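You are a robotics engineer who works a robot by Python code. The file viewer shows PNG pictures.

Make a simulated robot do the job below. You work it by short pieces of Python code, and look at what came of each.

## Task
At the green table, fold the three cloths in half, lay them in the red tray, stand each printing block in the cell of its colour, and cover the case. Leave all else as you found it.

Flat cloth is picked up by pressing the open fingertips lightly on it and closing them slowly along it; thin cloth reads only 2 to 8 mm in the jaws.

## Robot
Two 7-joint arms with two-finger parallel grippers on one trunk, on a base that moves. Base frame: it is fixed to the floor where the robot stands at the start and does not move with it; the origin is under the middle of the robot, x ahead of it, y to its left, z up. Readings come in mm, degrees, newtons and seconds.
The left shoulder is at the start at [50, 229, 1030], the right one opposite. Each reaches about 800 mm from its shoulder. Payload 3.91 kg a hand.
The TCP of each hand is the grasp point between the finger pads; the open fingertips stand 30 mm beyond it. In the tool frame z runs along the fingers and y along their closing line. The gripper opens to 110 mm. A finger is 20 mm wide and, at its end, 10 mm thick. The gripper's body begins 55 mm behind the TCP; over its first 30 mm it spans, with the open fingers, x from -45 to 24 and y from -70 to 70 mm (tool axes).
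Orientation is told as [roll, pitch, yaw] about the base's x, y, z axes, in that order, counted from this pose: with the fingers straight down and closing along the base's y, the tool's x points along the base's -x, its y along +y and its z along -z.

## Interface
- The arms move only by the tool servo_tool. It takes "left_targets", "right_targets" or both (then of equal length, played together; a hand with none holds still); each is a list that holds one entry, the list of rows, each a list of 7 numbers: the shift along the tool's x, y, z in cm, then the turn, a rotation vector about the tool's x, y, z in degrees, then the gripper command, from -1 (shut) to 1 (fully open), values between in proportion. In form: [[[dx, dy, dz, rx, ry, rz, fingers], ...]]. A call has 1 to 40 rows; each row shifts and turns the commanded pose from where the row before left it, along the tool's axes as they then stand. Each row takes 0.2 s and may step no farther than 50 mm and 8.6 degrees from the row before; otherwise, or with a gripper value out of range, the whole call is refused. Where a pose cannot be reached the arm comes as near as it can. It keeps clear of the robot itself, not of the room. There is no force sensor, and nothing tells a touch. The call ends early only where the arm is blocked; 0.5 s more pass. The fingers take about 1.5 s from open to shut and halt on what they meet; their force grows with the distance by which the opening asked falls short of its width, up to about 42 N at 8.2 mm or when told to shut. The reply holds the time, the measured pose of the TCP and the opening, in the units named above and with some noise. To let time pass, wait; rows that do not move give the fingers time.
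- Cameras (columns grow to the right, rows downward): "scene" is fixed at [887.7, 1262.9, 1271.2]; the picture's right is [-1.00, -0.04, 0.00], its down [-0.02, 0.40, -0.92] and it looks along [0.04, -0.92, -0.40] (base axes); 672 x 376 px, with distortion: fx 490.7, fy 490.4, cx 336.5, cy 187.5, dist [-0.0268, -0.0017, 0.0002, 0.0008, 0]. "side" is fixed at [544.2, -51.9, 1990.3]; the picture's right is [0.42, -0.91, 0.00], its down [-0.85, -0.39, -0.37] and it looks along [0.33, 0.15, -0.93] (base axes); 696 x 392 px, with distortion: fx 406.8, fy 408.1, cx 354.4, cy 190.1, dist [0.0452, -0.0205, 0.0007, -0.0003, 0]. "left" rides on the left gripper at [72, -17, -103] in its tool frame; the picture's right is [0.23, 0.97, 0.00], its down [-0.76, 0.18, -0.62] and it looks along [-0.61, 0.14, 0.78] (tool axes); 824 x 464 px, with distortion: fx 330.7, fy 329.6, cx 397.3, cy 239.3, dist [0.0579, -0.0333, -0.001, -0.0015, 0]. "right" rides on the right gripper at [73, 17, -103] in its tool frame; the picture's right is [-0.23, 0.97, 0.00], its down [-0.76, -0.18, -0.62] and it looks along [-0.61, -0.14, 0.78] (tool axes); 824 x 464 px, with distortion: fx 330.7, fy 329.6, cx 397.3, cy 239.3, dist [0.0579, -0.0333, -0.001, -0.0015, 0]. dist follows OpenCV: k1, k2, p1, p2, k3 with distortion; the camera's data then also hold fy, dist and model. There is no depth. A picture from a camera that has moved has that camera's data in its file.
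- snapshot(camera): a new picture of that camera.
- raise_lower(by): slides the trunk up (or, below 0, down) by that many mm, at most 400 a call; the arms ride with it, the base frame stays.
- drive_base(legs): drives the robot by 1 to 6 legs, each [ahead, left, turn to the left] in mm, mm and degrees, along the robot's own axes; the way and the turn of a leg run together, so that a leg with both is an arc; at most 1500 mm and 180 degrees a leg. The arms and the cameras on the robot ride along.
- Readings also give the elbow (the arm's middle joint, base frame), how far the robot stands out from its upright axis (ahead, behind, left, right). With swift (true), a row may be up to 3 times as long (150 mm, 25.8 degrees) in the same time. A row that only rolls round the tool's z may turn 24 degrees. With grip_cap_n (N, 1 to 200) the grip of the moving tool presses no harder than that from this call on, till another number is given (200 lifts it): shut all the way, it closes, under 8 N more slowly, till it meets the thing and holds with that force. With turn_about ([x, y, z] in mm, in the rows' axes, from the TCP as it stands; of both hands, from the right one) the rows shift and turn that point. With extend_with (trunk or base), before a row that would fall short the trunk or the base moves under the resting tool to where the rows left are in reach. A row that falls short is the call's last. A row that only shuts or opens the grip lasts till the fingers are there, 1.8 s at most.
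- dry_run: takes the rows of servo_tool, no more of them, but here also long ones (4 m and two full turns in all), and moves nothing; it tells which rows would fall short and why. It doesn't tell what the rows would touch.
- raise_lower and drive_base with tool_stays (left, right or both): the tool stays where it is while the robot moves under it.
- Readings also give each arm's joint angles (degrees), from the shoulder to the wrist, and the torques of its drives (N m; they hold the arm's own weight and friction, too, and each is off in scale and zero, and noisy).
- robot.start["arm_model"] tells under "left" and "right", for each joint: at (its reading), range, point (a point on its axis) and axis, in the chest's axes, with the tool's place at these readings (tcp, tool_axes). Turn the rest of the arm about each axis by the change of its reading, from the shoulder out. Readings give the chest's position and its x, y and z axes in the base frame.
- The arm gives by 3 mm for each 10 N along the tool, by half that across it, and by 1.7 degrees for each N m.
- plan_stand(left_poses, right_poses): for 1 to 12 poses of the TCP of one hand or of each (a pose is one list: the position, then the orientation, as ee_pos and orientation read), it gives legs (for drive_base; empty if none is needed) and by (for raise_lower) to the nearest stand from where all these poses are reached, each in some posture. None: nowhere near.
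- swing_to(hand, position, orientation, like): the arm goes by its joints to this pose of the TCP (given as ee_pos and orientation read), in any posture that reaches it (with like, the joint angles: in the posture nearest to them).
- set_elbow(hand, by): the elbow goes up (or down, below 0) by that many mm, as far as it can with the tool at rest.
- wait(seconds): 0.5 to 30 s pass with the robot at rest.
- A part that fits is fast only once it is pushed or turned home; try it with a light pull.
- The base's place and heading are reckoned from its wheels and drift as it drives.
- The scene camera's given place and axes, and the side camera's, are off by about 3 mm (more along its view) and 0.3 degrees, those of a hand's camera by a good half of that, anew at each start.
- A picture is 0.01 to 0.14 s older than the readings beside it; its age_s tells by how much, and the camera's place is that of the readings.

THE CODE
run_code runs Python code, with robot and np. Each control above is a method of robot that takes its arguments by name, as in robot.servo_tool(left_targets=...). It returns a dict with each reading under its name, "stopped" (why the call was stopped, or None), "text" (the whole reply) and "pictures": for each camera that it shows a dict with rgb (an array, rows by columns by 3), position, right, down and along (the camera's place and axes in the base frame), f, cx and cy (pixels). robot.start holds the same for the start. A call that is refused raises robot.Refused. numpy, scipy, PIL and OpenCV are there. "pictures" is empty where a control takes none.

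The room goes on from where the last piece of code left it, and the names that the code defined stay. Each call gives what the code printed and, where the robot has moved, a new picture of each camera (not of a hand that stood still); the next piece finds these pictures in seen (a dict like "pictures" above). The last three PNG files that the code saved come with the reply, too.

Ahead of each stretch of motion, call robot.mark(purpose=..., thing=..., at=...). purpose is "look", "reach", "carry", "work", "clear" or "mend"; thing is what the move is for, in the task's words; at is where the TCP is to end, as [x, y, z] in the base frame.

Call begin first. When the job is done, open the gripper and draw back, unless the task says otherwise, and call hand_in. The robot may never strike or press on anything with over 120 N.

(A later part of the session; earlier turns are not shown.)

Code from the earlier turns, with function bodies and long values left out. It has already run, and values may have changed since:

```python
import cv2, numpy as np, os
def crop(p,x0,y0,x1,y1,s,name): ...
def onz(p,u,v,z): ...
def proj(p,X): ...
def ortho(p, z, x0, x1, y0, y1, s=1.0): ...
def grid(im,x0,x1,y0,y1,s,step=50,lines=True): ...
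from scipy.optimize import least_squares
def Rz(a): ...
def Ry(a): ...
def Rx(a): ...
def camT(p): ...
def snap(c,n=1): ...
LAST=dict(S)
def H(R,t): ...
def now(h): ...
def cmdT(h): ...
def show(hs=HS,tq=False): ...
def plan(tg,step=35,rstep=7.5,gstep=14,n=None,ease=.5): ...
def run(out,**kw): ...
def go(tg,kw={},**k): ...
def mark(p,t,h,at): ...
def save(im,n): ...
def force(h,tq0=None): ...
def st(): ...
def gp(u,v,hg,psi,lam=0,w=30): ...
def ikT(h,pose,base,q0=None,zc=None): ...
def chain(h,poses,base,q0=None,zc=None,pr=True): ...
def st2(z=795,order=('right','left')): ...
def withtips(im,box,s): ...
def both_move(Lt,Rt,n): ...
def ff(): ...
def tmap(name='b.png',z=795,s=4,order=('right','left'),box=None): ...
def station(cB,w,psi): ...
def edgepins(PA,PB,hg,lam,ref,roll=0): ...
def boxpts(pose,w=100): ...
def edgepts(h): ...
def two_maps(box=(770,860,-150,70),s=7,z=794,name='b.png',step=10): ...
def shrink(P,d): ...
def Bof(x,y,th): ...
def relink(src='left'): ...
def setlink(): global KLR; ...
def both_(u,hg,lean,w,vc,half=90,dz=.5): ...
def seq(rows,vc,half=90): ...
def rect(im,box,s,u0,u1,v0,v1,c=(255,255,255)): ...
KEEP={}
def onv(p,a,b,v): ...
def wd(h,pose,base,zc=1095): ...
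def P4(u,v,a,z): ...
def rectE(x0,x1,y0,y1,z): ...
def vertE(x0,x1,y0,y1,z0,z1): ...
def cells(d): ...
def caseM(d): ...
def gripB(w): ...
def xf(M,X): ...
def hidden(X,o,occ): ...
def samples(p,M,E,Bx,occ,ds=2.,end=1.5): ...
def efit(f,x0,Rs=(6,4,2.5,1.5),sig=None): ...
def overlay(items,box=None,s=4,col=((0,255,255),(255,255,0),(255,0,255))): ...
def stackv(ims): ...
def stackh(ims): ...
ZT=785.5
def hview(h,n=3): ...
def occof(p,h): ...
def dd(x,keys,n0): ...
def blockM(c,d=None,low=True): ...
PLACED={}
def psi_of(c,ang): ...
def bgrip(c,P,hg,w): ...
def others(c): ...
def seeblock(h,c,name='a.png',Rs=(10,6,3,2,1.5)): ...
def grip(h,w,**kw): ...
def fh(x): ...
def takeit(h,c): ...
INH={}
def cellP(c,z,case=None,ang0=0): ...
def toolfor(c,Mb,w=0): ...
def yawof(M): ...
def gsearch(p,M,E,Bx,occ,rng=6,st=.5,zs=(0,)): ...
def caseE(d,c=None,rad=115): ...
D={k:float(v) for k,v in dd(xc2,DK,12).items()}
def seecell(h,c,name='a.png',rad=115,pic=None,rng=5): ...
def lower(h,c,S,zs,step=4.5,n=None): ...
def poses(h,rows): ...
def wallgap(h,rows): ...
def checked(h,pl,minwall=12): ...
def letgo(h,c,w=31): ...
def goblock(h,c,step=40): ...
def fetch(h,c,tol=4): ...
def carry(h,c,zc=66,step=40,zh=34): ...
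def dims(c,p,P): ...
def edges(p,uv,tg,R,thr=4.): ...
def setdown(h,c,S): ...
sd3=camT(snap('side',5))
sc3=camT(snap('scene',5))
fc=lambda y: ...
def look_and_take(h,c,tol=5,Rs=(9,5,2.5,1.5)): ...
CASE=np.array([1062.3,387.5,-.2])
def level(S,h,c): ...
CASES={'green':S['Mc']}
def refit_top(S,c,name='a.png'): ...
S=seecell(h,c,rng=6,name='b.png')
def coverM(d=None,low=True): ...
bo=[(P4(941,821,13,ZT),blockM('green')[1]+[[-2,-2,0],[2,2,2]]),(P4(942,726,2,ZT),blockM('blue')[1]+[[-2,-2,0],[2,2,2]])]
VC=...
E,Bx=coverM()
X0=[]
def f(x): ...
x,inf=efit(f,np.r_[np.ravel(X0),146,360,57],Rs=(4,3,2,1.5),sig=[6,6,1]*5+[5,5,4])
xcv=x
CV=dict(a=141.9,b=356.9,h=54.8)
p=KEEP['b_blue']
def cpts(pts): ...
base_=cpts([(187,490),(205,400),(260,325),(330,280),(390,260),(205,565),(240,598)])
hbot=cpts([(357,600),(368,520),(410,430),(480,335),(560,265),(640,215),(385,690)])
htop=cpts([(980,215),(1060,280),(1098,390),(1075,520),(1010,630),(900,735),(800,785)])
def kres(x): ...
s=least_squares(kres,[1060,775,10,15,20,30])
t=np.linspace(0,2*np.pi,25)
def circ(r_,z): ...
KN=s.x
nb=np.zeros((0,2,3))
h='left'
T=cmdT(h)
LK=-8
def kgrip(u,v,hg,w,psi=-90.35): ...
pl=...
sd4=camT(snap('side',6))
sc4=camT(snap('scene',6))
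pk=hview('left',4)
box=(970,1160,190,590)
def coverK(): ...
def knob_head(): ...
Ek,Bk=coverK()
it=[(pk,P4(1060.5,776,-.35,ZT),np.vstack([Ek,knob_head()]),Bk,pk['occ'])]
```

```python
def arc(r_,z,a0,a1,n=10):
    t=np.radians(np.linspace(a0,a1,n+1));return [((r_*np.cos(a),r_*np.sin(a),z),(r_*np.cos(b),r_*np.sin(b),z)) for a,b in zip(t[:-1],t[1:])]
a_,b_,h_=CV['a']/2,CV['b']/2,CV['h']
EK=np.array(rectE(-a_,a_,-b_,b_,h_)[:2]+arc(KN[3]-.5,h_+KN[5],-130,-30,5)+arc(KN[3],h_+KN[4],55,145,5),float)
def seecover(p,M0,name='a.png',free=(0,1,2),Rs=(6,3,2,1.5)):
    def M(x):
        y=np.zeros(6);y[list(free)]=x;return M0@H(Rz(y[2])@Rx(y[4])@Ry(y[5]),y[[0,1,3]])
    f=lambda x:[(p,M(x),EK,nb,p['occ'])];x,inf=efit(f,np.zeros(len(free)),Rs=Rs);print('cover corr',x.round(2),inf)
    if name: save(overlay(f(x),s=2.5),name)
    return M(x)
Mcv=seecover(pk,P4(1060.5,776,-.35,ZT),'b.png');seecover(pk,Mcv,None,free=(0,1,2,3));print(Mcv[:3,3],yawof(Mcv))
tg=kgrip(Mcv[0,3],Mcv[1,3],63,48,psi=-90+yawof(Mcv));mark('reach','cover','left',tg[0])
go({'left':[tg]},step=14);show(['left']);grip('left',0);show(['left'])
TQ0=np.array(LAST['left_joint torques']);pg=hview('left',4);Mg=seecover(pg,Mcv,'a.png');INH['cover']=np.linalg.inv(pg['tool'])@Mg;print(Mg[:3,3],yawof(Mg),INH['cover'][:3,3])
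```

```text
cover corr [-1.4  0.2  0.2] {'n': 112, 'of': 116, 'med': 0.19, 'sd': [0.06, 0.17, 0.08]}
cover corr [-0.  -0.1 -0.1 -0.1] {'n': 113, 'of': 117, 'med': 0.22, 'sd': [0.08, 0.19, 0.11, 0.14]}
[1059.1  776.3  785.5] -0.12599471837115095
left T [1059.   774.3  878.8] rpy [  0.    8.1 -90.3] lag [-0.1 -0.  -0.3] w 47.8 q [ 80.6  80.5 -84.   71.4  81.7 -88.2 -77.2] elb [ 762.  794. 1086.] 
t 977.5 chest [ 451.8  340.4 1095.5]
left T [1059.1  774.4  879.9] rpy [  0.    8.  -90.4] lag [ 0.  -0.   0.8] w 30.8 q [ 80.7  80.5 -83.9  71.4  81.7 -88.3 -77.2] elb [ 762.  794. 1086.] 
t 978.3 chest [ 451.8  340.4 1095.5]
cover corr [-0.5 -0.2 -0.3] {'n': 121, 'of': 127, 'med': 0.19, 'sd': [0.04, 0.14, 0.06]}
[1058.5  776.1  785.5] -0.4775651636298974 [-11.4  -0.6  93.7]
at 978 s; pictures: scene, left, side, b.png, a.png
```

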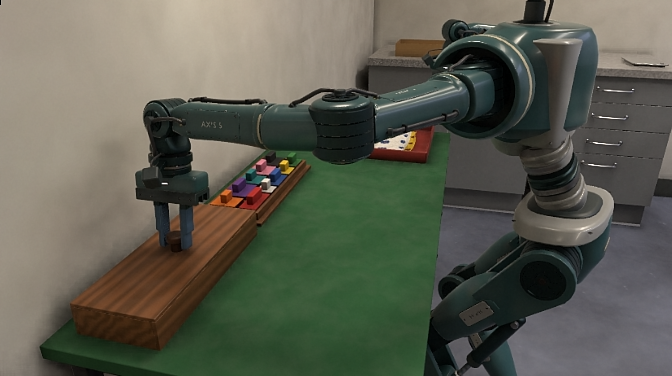

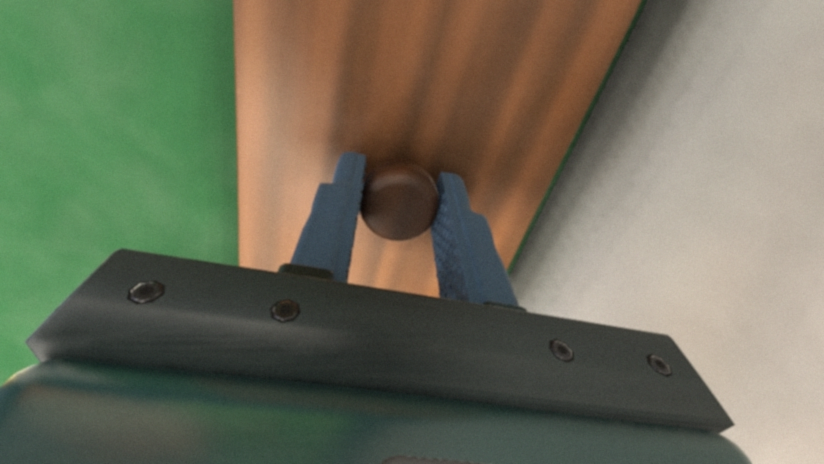

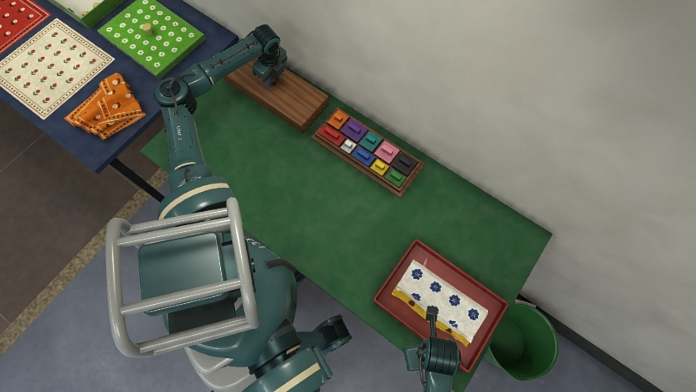

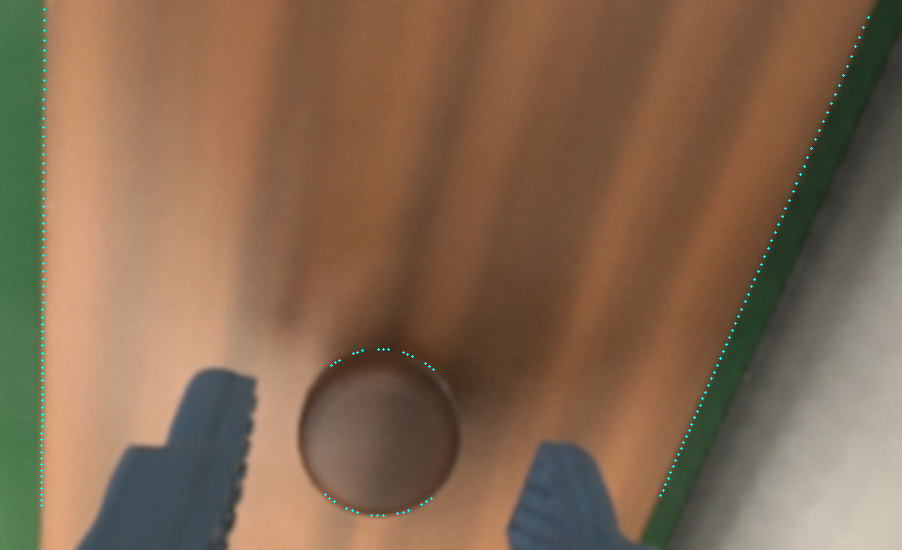

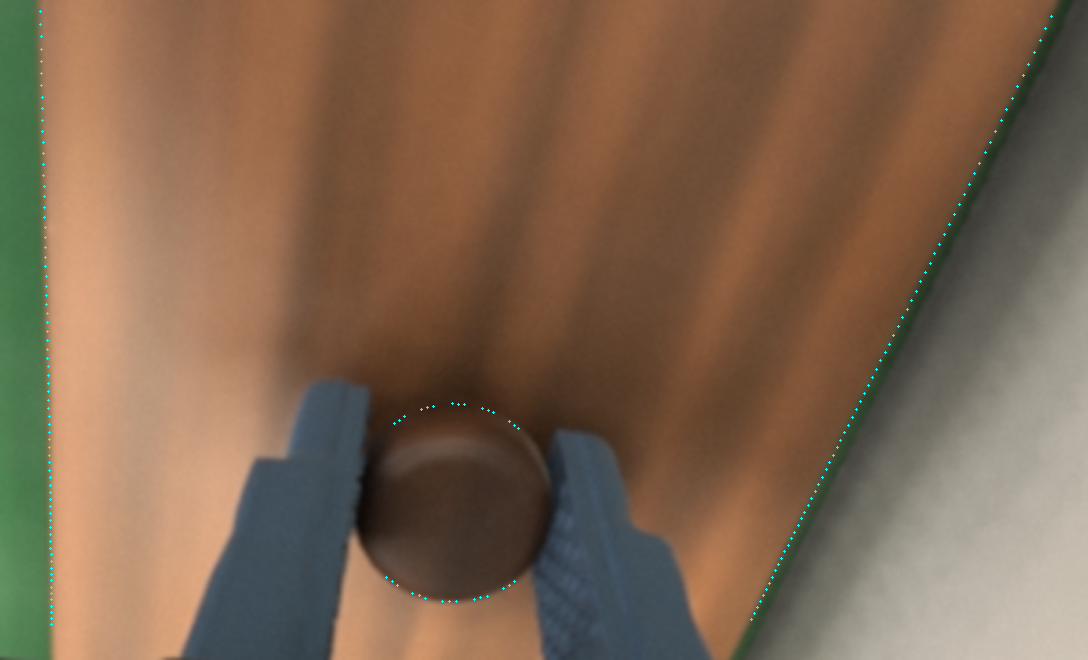

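```python
CC=(1062.3,388.0,-.35);c='cover'
mark('carry','cover','left',toolfor(c,P4(*CC,ZT+D['zp']))[0]);y0=yawof(Mg)
go({'left':[toolfor(c,P4(Mg[0,3],Mg[1,3],y0,ZT+20)),toolfor(c,P4(Mg[0,3],Mg[1,3]-4,y0,ZT+55)),toolfor(c,P4(Mg[0,3]+.3,Mg[1,3]-22,y0,ZT+74))]},step=15);show(['left']);print('F',force('left',TQ0).round(1))
p1=hview('left',4);M0=p1['tool']@INH[c];M1=seecover(p1,M0,'a.png',free=(0,1,2,3,4,5));print(M1[:3,3],yawof(M1),'tilt',np.degrees(M1[:2,2]))
sc5=camT(snap('scene',5));sd5=camT(snap('side',5));E,Bx=coverM()
def M6(M0,y): return M0@H(Rz(y[2])@Rx(y[4])@Ry(y[5]),y[[0,1,3]])
offs={'side':xcv[:3]-[1058.8,776.2,-.35],'scene':xcv[3:6]-[1058.8,776.2,-.35]}
def armocc(h='left'):
    T=now(h);return [(T,np.vstack([gripB(LAST[h+'_width']),[((-60,-60,-260),(110,60,-90))]]))]
ims=[]
for nm,pp in(('side',sd5),('scene',sc5)):
    o=offs[nm];Mo=H(np.eye(3),np.array([o[0],o[1],0]))@M0;f=lambda y:[(pp,M6(Mo,y),E,Bx,armocc())]
    y,inf=efit(f,np.zeros(6),Rs=(3,2,1.5),sig=[5,5,2,3,5,5]);print(nm,y.round(2),inf);ims.append(overlay(f(y),s=4.5))
save(stackh(ims),'b.png')
```

```text
left T [1059.7  752.4  953.7] rpy [  0.    7.9 -90.3] lag [ 0.3  0.  -0.2] w 30.8 q [  90.4   79.2  -81.9   73.7   79.9 -100.3  -75.2] elb [ 769.  791. 1100.] 
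t 980.6 chest [ 452.2  340.4 1097. ]
F [-2.8  1.3 -1.9]
cover corr [-0.3  0.3  0.  -0.6  0.4  0. ] {'n': 121, 'of': 128, 'med': 0.12, 'sd': [0.11, 0.2, 0.06, 0.11, 0.12, 0.23]}
[1058.8  754.2  858.7] -0.34030265266563814 tilt [ 0.  -0.3]
side [ 0.8  1.7 -0.2 -0.8  0.8 -0.2] {'n': 676, 'of': 705, 'med': 0.13, 'sd': [0.76, 0.98, 0.12, 1.58, 0.2, 0.24]}
scene [ 1.8 -1.8  0.1 -2.6  0.1 -0.1] {'n': 764, 'of': 764, 'med': 0.1, 'sd': [0.43, 0.55, 0.06, 0.34, 0.04, 0.07]}
at 981 s; pictures: scene, left, side, a.png, b.png
```

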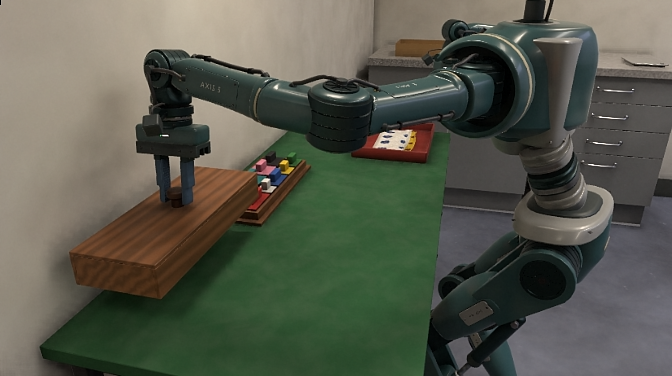

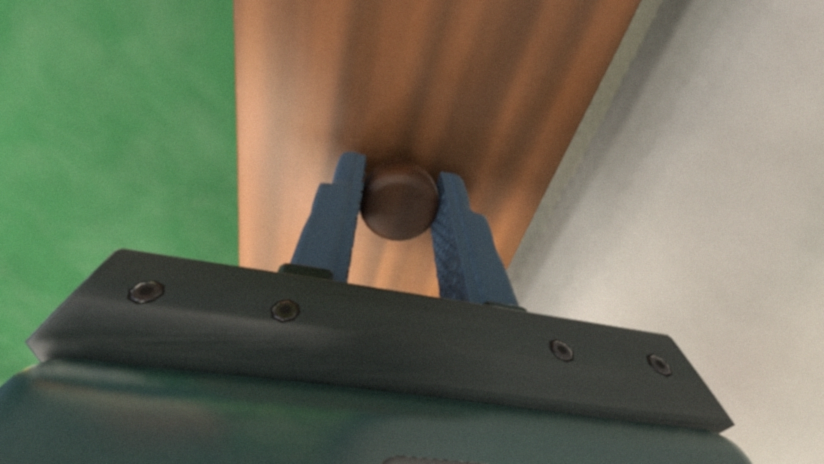

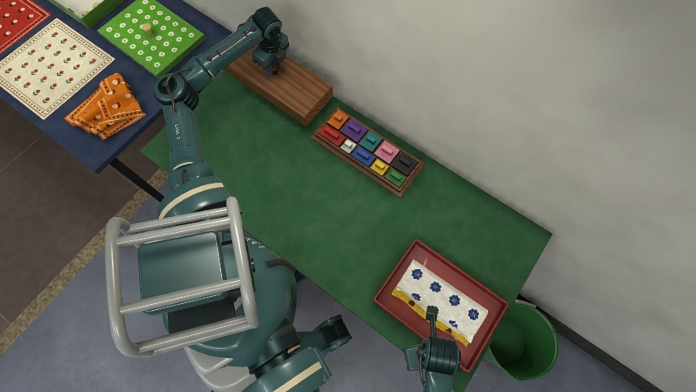

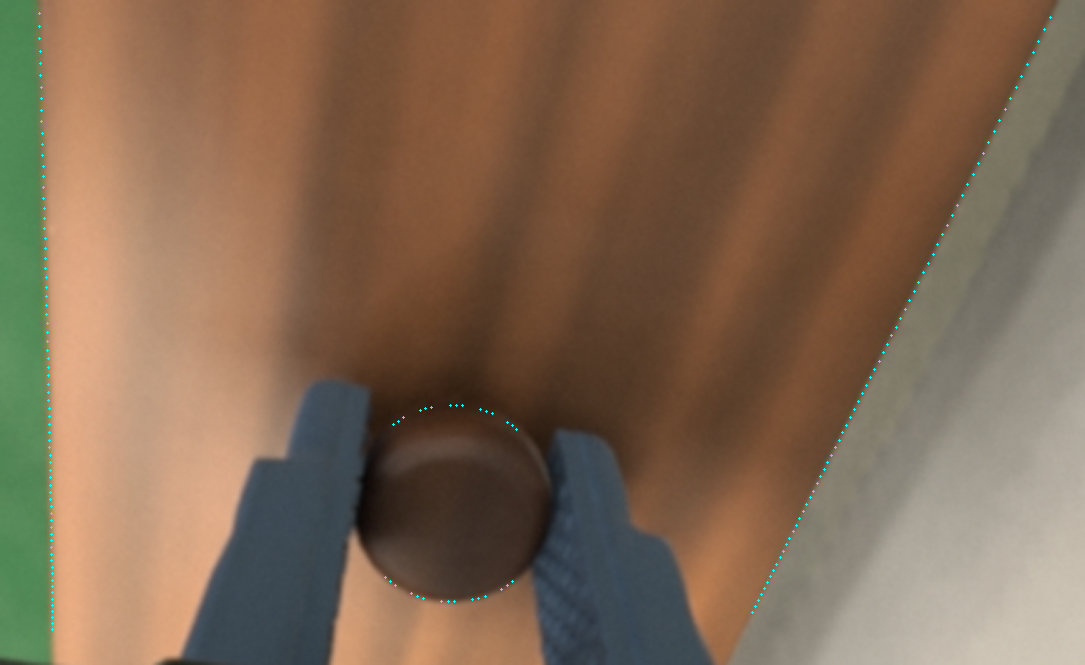

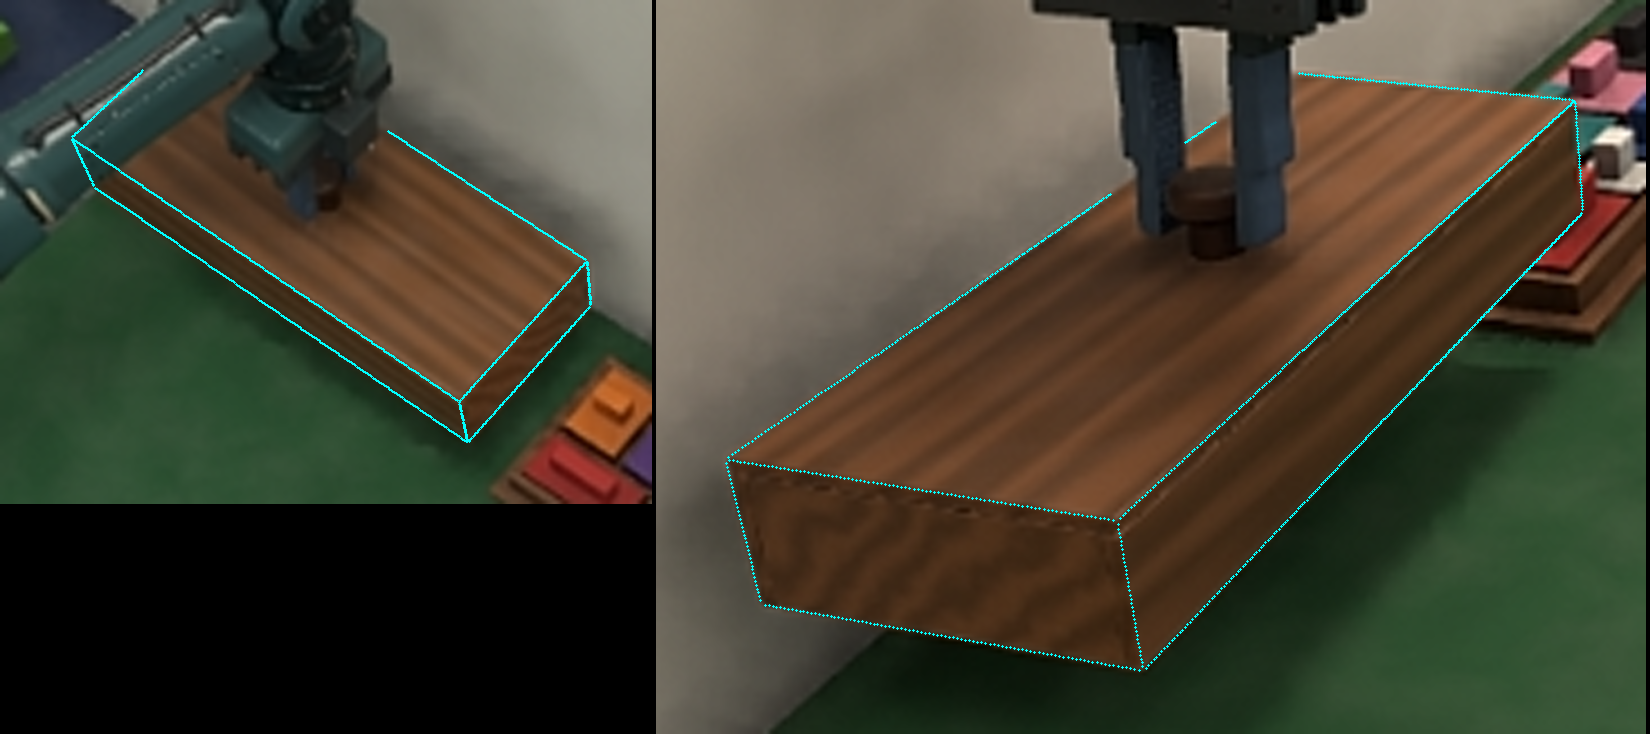

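```python
E2,Bc=caseE(D);ocb=[(M,B+[[-.5,-.5,-.5],[.5,.5,.5]]) for M,B in others('x')]
Ec_all=np.vstack([E2,np.array(rectE(-cells(D)[1]-D['tw']-D['led'],cells(D)[1]+D['tw']+D['led'],-cells(D)[2]-D['tw']-D['led'],cells(D)[2]+D['tw']+D['led'],0))])
CF={}
for nm,pp,x0 in(('side',sd4,(1062.3,386.7,-.35)),('scene',sc4,(1062.3,381,-.35))):
    o=offs[nm];oc=[(P4(1058.8+o[0],776.2+o[1],-.35,ZT),coverM()[1])]
    def f(x):
        dM=P4(*x,ZT)@np.linalg.inv(P4(*CASE,ZT));L=[(pp,P4(*x,ZT),Ec_all,Bc,oc+[(dM@M,B) for M,B in ocb])]
        return L+[(pp,dM@PLACED[k],*blockM(k,low=False),oc+[(dM@PLACED[j],blockM(j)[1]) for j in PLACED if j!=k]) for k in PLACED]
    x,inf=efit(f,x0,Rs=(2.5,1.5,1.2),sig=[8,8,1]);CF[nm]=x;print(nm,'case',x.round(2),inf)
INH[c]=np.linalg.inv(p1['tool'])@M6(M0,np.array([-.3,.3,0,-.6,.2,0]))
wp=[toolfor(c,P4(1061,600,CC[2],ZT+76)),toolfor(c,P4(CC[0],CC[1]+30,CC[2],ZT+74)),toolfor(c,P4(CC[0],CC[1]+2,CC[2],ZT+63)),toolfor(c,P4(*CC,ZT+50)),toolfor(c,P4(*CC,ZT+36))]
run(checked('left',plan({'left':wp},step=26)));show(['left'])
def coverstate(name='b.png'):
    global p2,M2
    p2=hview('left',4);M0=p2['tool']@INH[c];M2=seecover(p2,M0,'a.png',free=(0,1,2,3,4,5));rel=np.linalg.inv(P4(*CC,ZT))@M2;print('hand camera: cover over case',rel[:3,3].round(1),round(yawof(rel),2),'tilt',np.degrees(rel[:2,2]).round(2))
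    E,Bx=coverM();ims=[]
    for nm in('side','scene'):
        pp=camT(snap(nm,6));Mc=P4(*CF[nm],ZT);Mo=Mc@rel;f=lambda y:[(pp,M6(Mo,y),E,Bx,armocc())]
        y,inf=efit(f,np.zeros(6),Rs=(2,1.5,1.2),sig=[5,5,2,.3,.3,.2]);r2=np.linalg.inv(Mc)@f(y)[0][1];print(nm,'cover over case',r2[:3,3].round(1),round(yawof(r2),2),'tilt',np.degrees(r2[:2,2]).round(2),inf['n'],inf['of'],inf['med'])
        ims.append(overlay(f(y)+[(pp,Mc,Ec_all,Bc,[(f(y)[0][1],Bx)])],s=7))
    save(stackh(ims),name)
coverstate()
```

```text
side case [1062.2  386.9   -0.4] {'n': 3102, 'of': 3152, 'med': 0.22, 'sd': [0.07, 0.1, 0.04]}
scene case [1062.2  382.8   -0.5] {'n': 1562, 'of': 1620, 'med': 0.24, 'sd': [0.08, 0.34, 0.05]}
17 rows, wall gap 39.0
left T [1062.6  386.8  916.2] rpy [  0.3   7.8 -90.2] lag [-0.6  0.4 -0.3] w 30.8 q [ 87.5  37.8 -84.7  74.5  82.7 -99.6 -32.3] elb [ 888.  605. 1090.] 
t 984.5 chest [ 452.3  340.7 1099.1]
cover corr [ 0.1 -0.4 -0.2  0.3 -0.1 -0.2] {'n': 124, 'of': 128, 'med': 0.15, 'sd': [0.14, 0.24, 0.07, 0.14, 0.15, 0.32]}
hand camera: cover over case [-0.   0.1 36. ] -0.22 tilt [-0.5  0.1]
side cover over case [ 1.6  0.7 35.9] -0.57 tilt [-0.5  0.2] 603 698 0.15
scene cover over case [ 2.5 -4.3 33.5] -0.05 tilt [ 0.2 -0. ] 671 771 0.11
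at 984 s; pictures: scene, left, side, a.png
```

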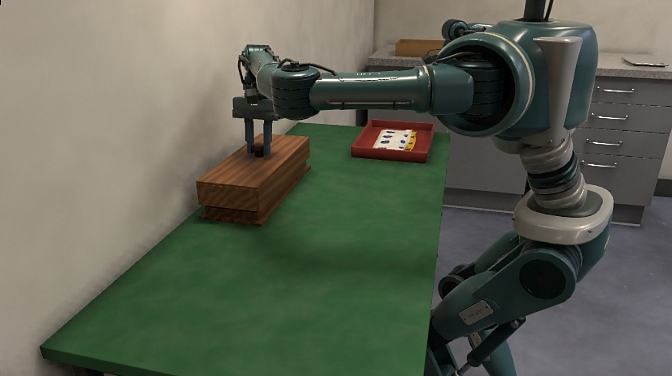

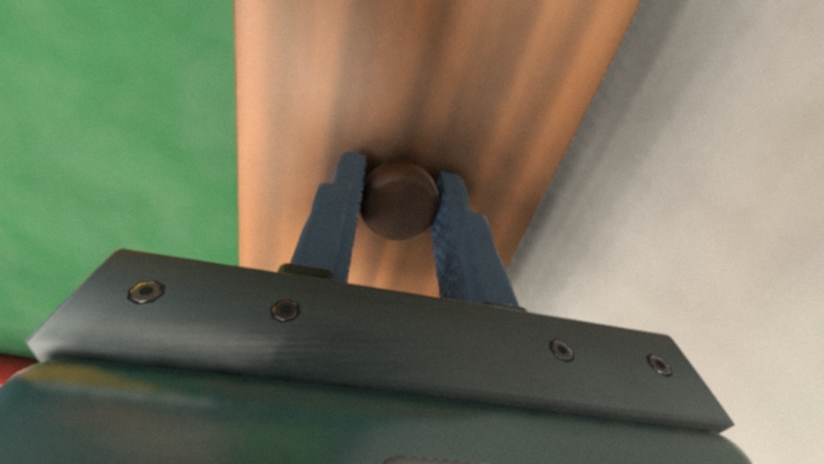

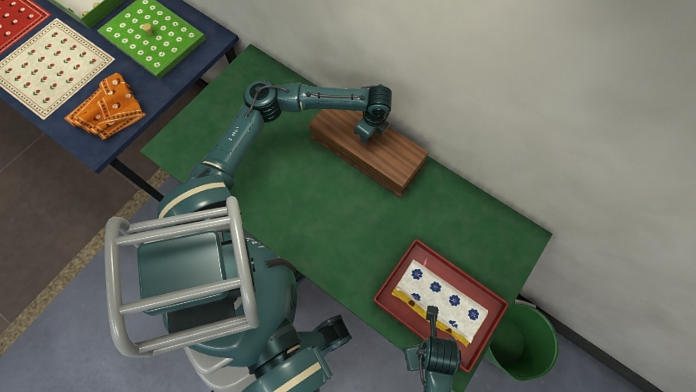

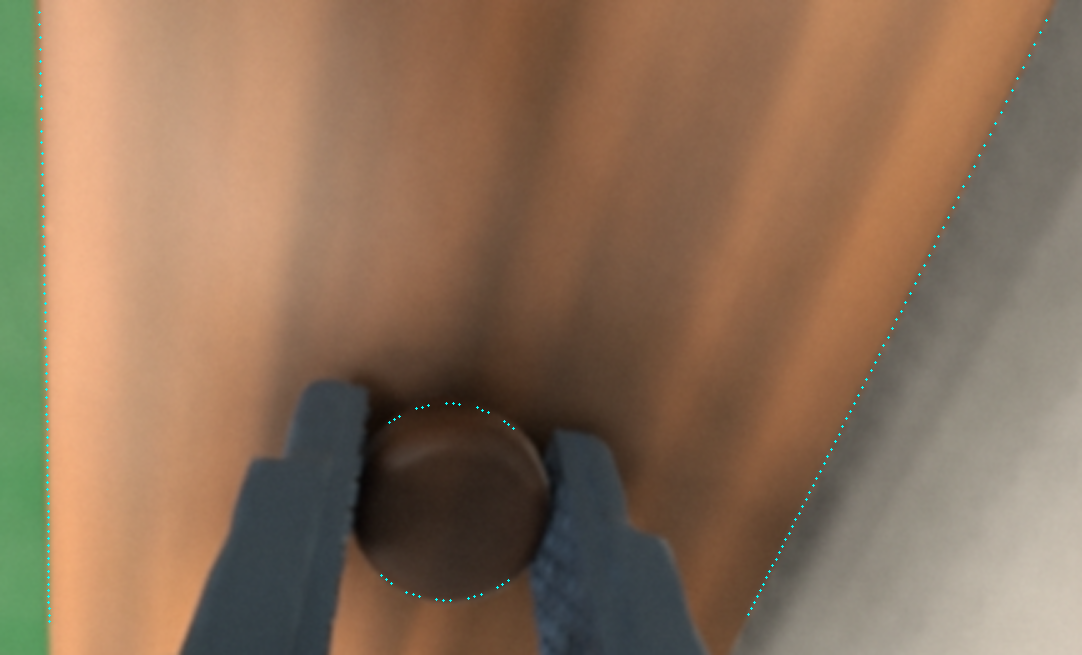

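```python
scH=camT(snap('scene',10));sdH=camT(snap('side',10));E,Bx=coverM()
rel0=np.linalg.inv(P4(*CC,ZT))@M2
def f(y):
    L=[]
    for nm,pp in(('side',sdH),('scene',scH)):
        Mc=P4(*CF[nm],ZT)@(P4(0,y[6],0,0) if nm=='scene' else np.eye(4));L.append((pp,M6(Mc@rel0,y),E,Bx,armocc()))
    return L
y,inf=efit(f,[1.5,0,0,-1,0,0,0],Rs=(2,1.5,1.2),sig=[5,5,2,3,.5,.3,2]);r2=M6(rel0,y);print(y.round(2),r2[:3,3].round(1),yawof(r2),np.degrees(r2[:2,2]),inf)
it=f(y);Mc=P4(*CF['scene'],ZT)
save(overlay([it[1],(scH,Mc,Ec_all,Bc,[(it[1][1],Bx)])],box=(188,170,290,232),s=17),'a.png')
Mc=P4(*CF['side'],ZT);save(overlay([it[0],(sdH,Mc,Ec_all,Bc,[(it[0][1],Bx)])],box=(300,100,436,204),s=12),'b.png');crop(scH,188,170,290,232,17,'c.png')
```

```text
[ 1.1  1.   0.1 -1.3  0.1  0.8 -2.8] [ 1.1  1.1 34.7] -0.1272306905778596 [ 0.3 -0. ] {'n': 1281, 'of': 1470, 'med': 0.14, 'sd': [0.29, 0.18, 0.07, 0.29, 0.06, 0.09, 0.82]}
at 984 s; pictures: a.png, b.png, c.png
```

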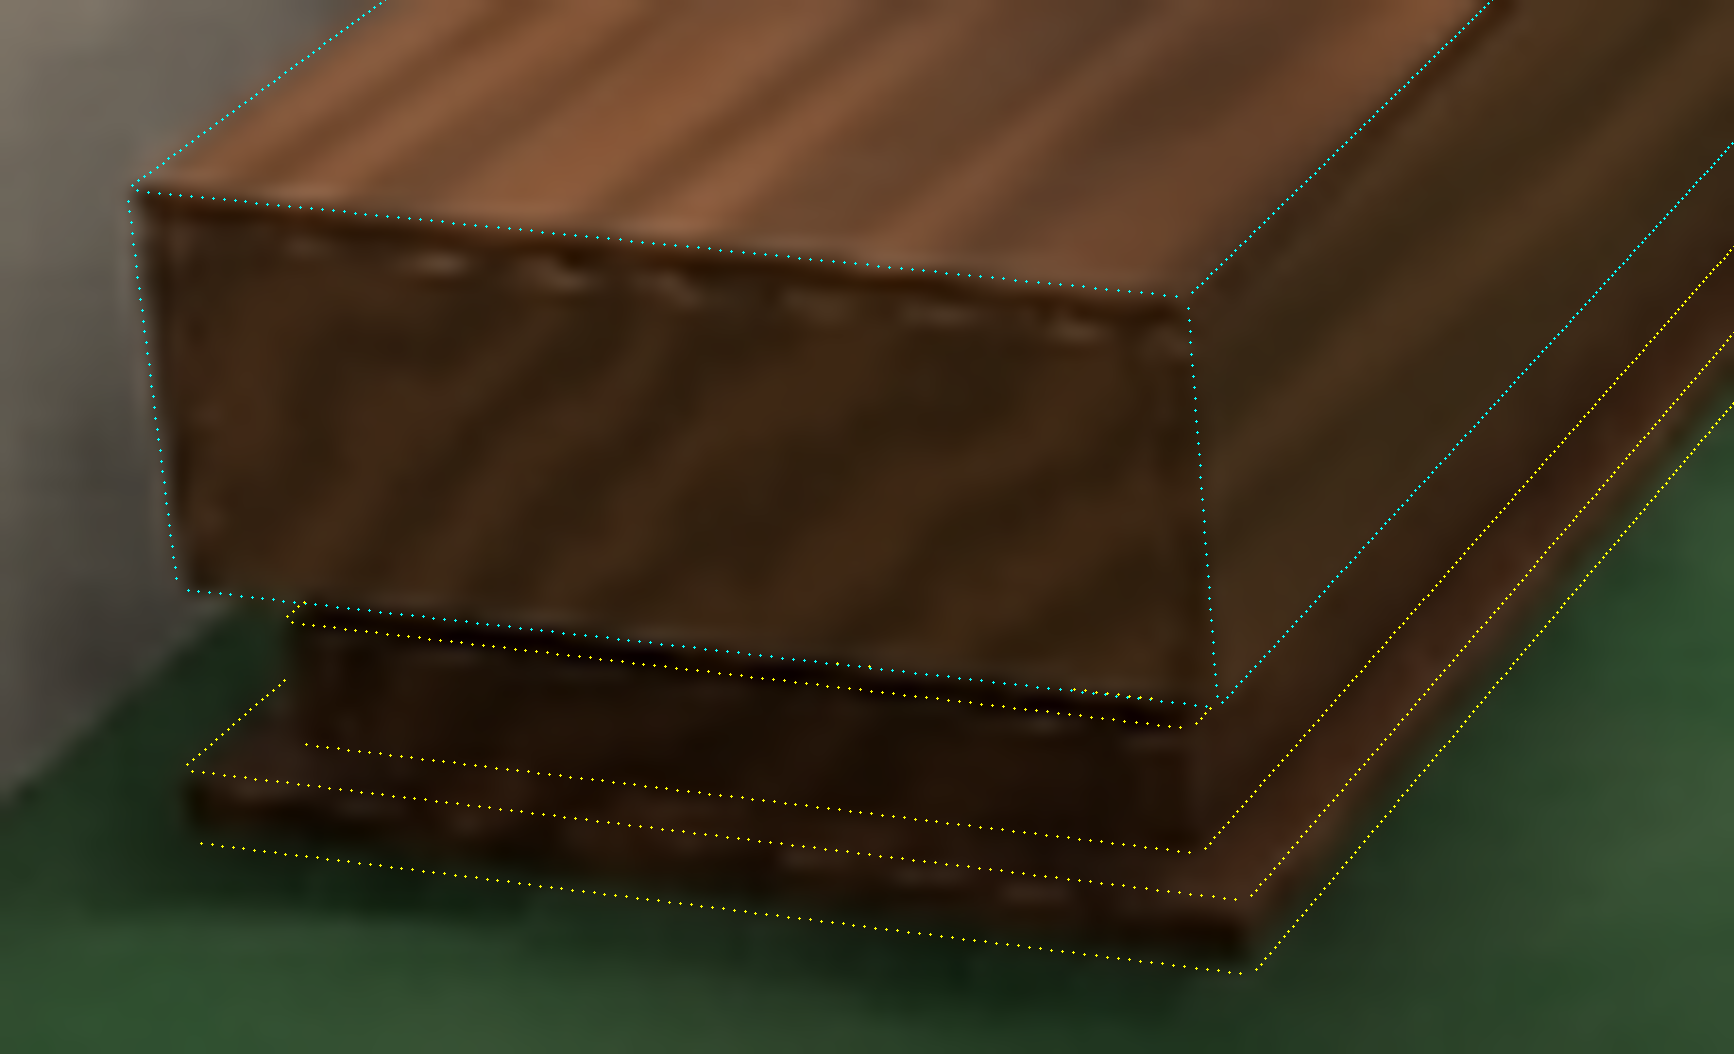

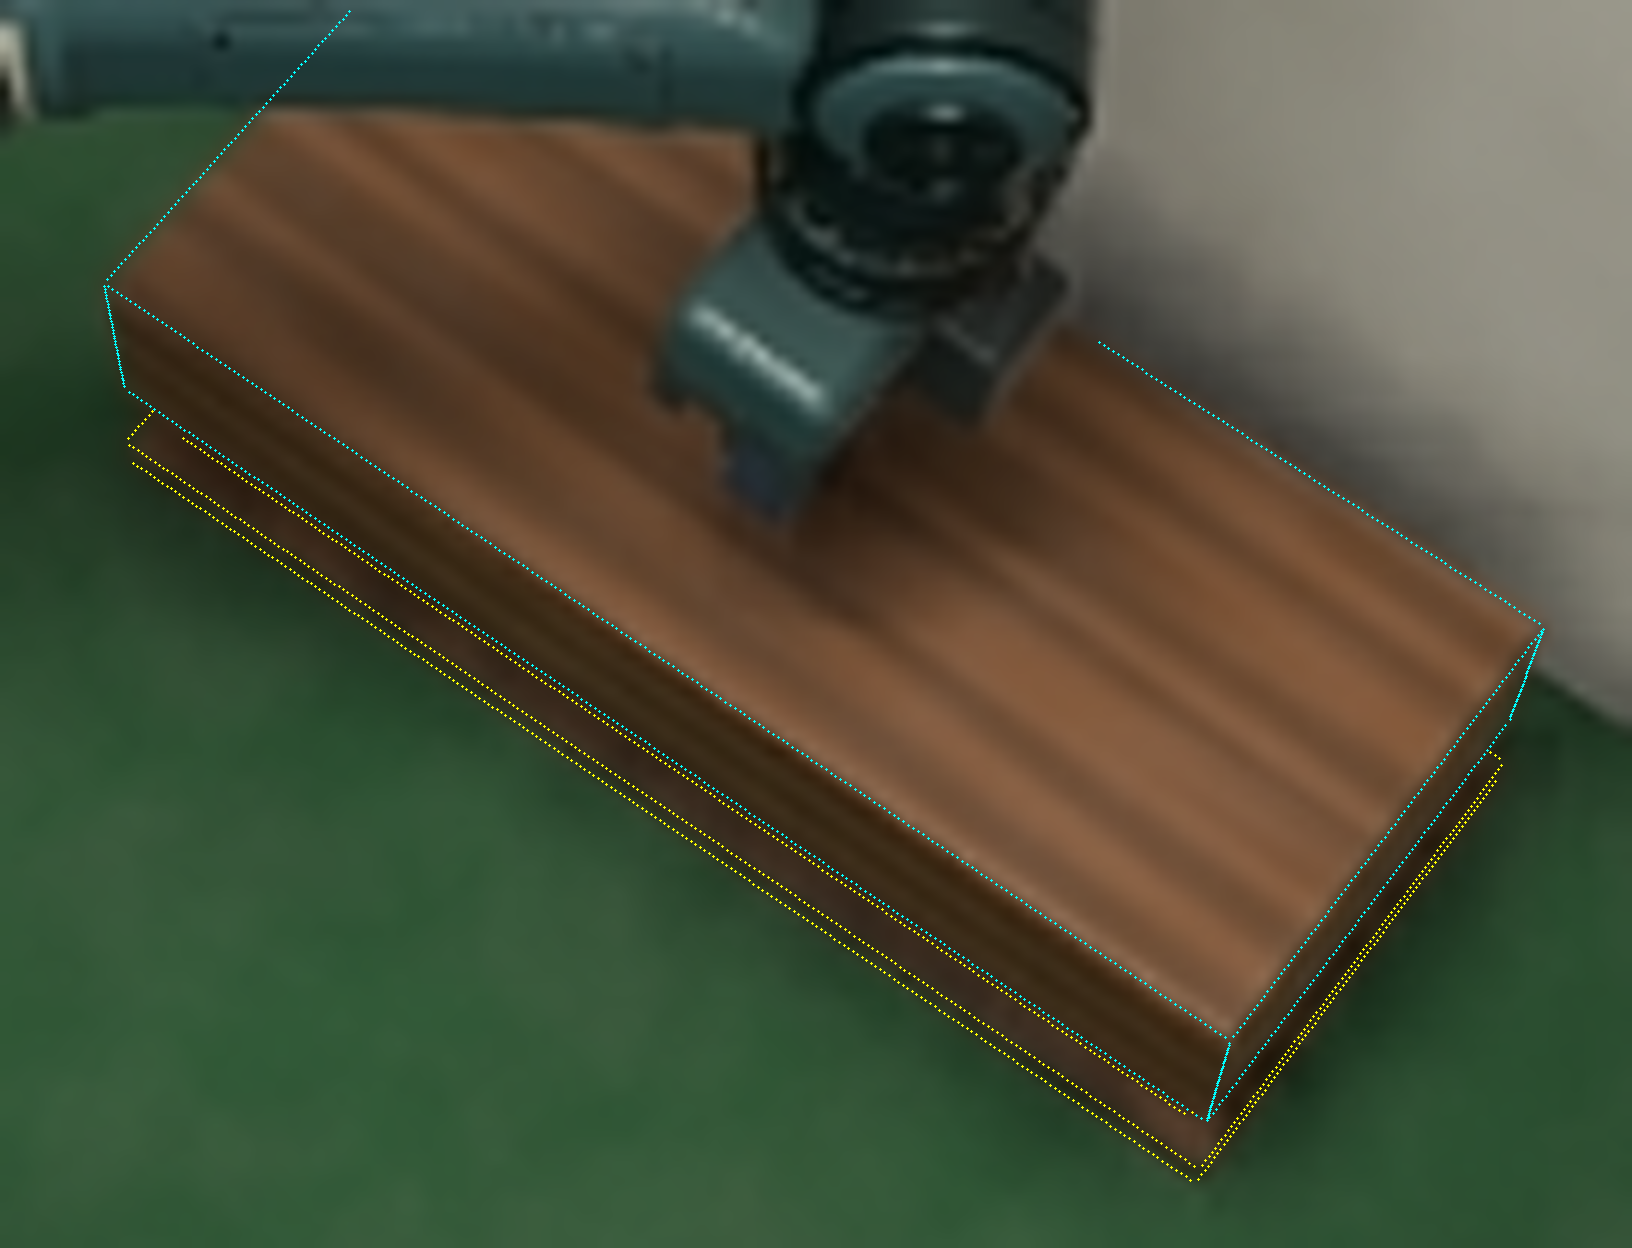

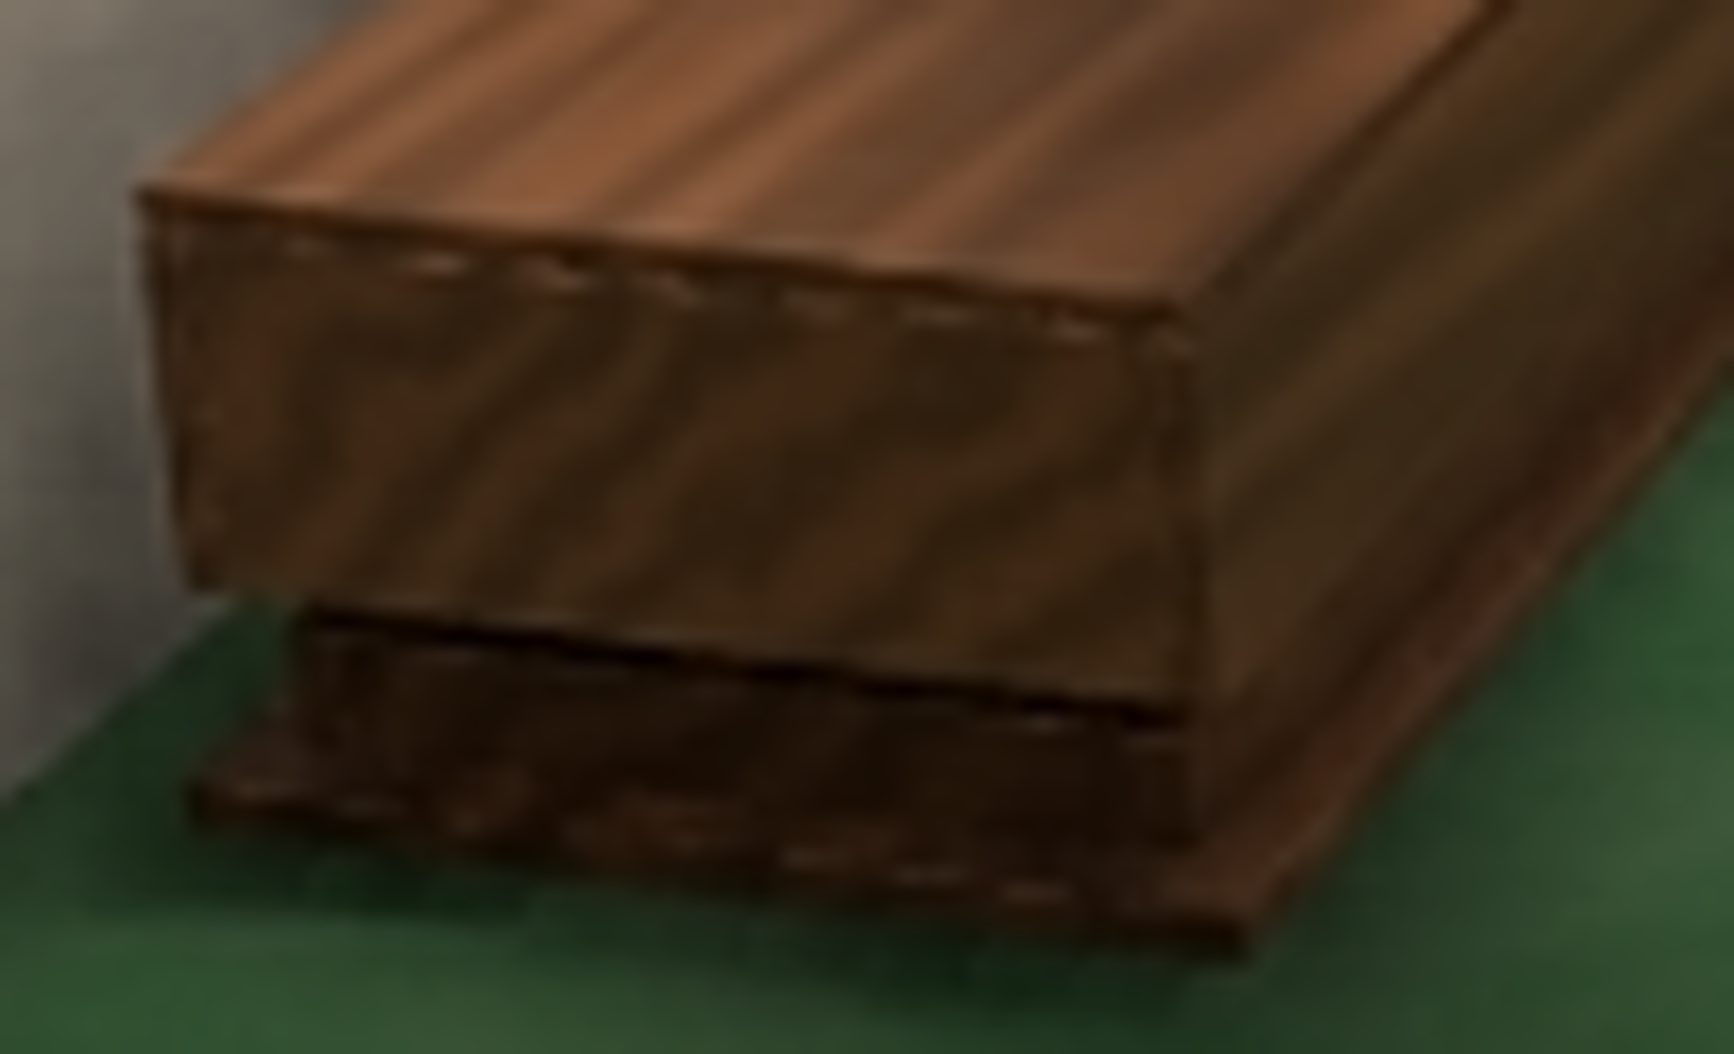

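```python
INH[c]=np.linalg.inv(p2['tool'])@M6(p2['tool']@INH[c],np.array([.1,-.4,-.2,0,0,0]));lag=(now('left')-cmdT('left'))[:3,3]
CT_=(CC[0]-.8-.8*lag[0],CC[1]-.6-.8*lag[1],CC[2]);TQ1=np.array(LAST['left_joint torques'])
go({'left':[toolfor(c,P4(*CT_,ZT+32)),toolfor(c,P4(*CT_,ZT+19))]},step=5,ease=.3);show(['left']);print('F',force('left',TQ1).round(1))
if (now('left')-cmdT('left'))[2,3]<2:
    mark('work','cover','left',toolfor(c,P4(*CT_,ZT+D['zp']))[0])
    go({'left':[toolfor(c,P4(*CT_,ZT+5.5))]},step=4.5,ease=.3);show(['left']);print('F',force('left',TQ1).round(1))
coverstate('b.png');scH=camT(snap('scene',8));crop(scH,188,150,320,232,13,'c.png')
```

```text
left T [1062.1  386.7  899.3] rpy [  0.2   7.9 -90.3] lag [-0.6  0.9 -0.2] w 30.8 q [ 85.8  37.8 -85.   74.6  81.8 -98.  -32.1] elb [ 887.  606. 1082.] 
t 985.5 chest [ 452.4  340.5 1098.8]
F [ 0.8  0.4 -0.5]
left T [1061.9  386.5  889.9] rpy [  0.2   7.9 -90.3] lag [-0.8  0.8  3.9] w 30.8 q [ 84.8  37.7 -85.1  74.3  81.2 -97.1 -32.2] elb [ 887.  605. 1077.] 
t 986.6 chest [ 451.6  340.6 1099. ]
F [0.3 0.6 8.3]
cover corr [ 0.3 -0.1  0.3  0.5 -0.4 -0.5] {'n': 122, 'of': 127, 'med': 0.17, 'sd': [0.13, 0.24, 0.07, 0.16, 0.18, 0.26]}
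hand camera: cover over case [-0.5 -0.2  9.9] 0.01 tilt [-0.7  0.3]
side cover over case [3.2 2.6 3. ] 0.03 tilt [-0.7 -0.4] 619 699 0.1
scene cover over case [ 4.5 -9.9  5. ] -0.13 tilt [-0.1  0.1] 730 769 0.08
at 987 s; pictures: scene, left, side, a.png, c.png
```

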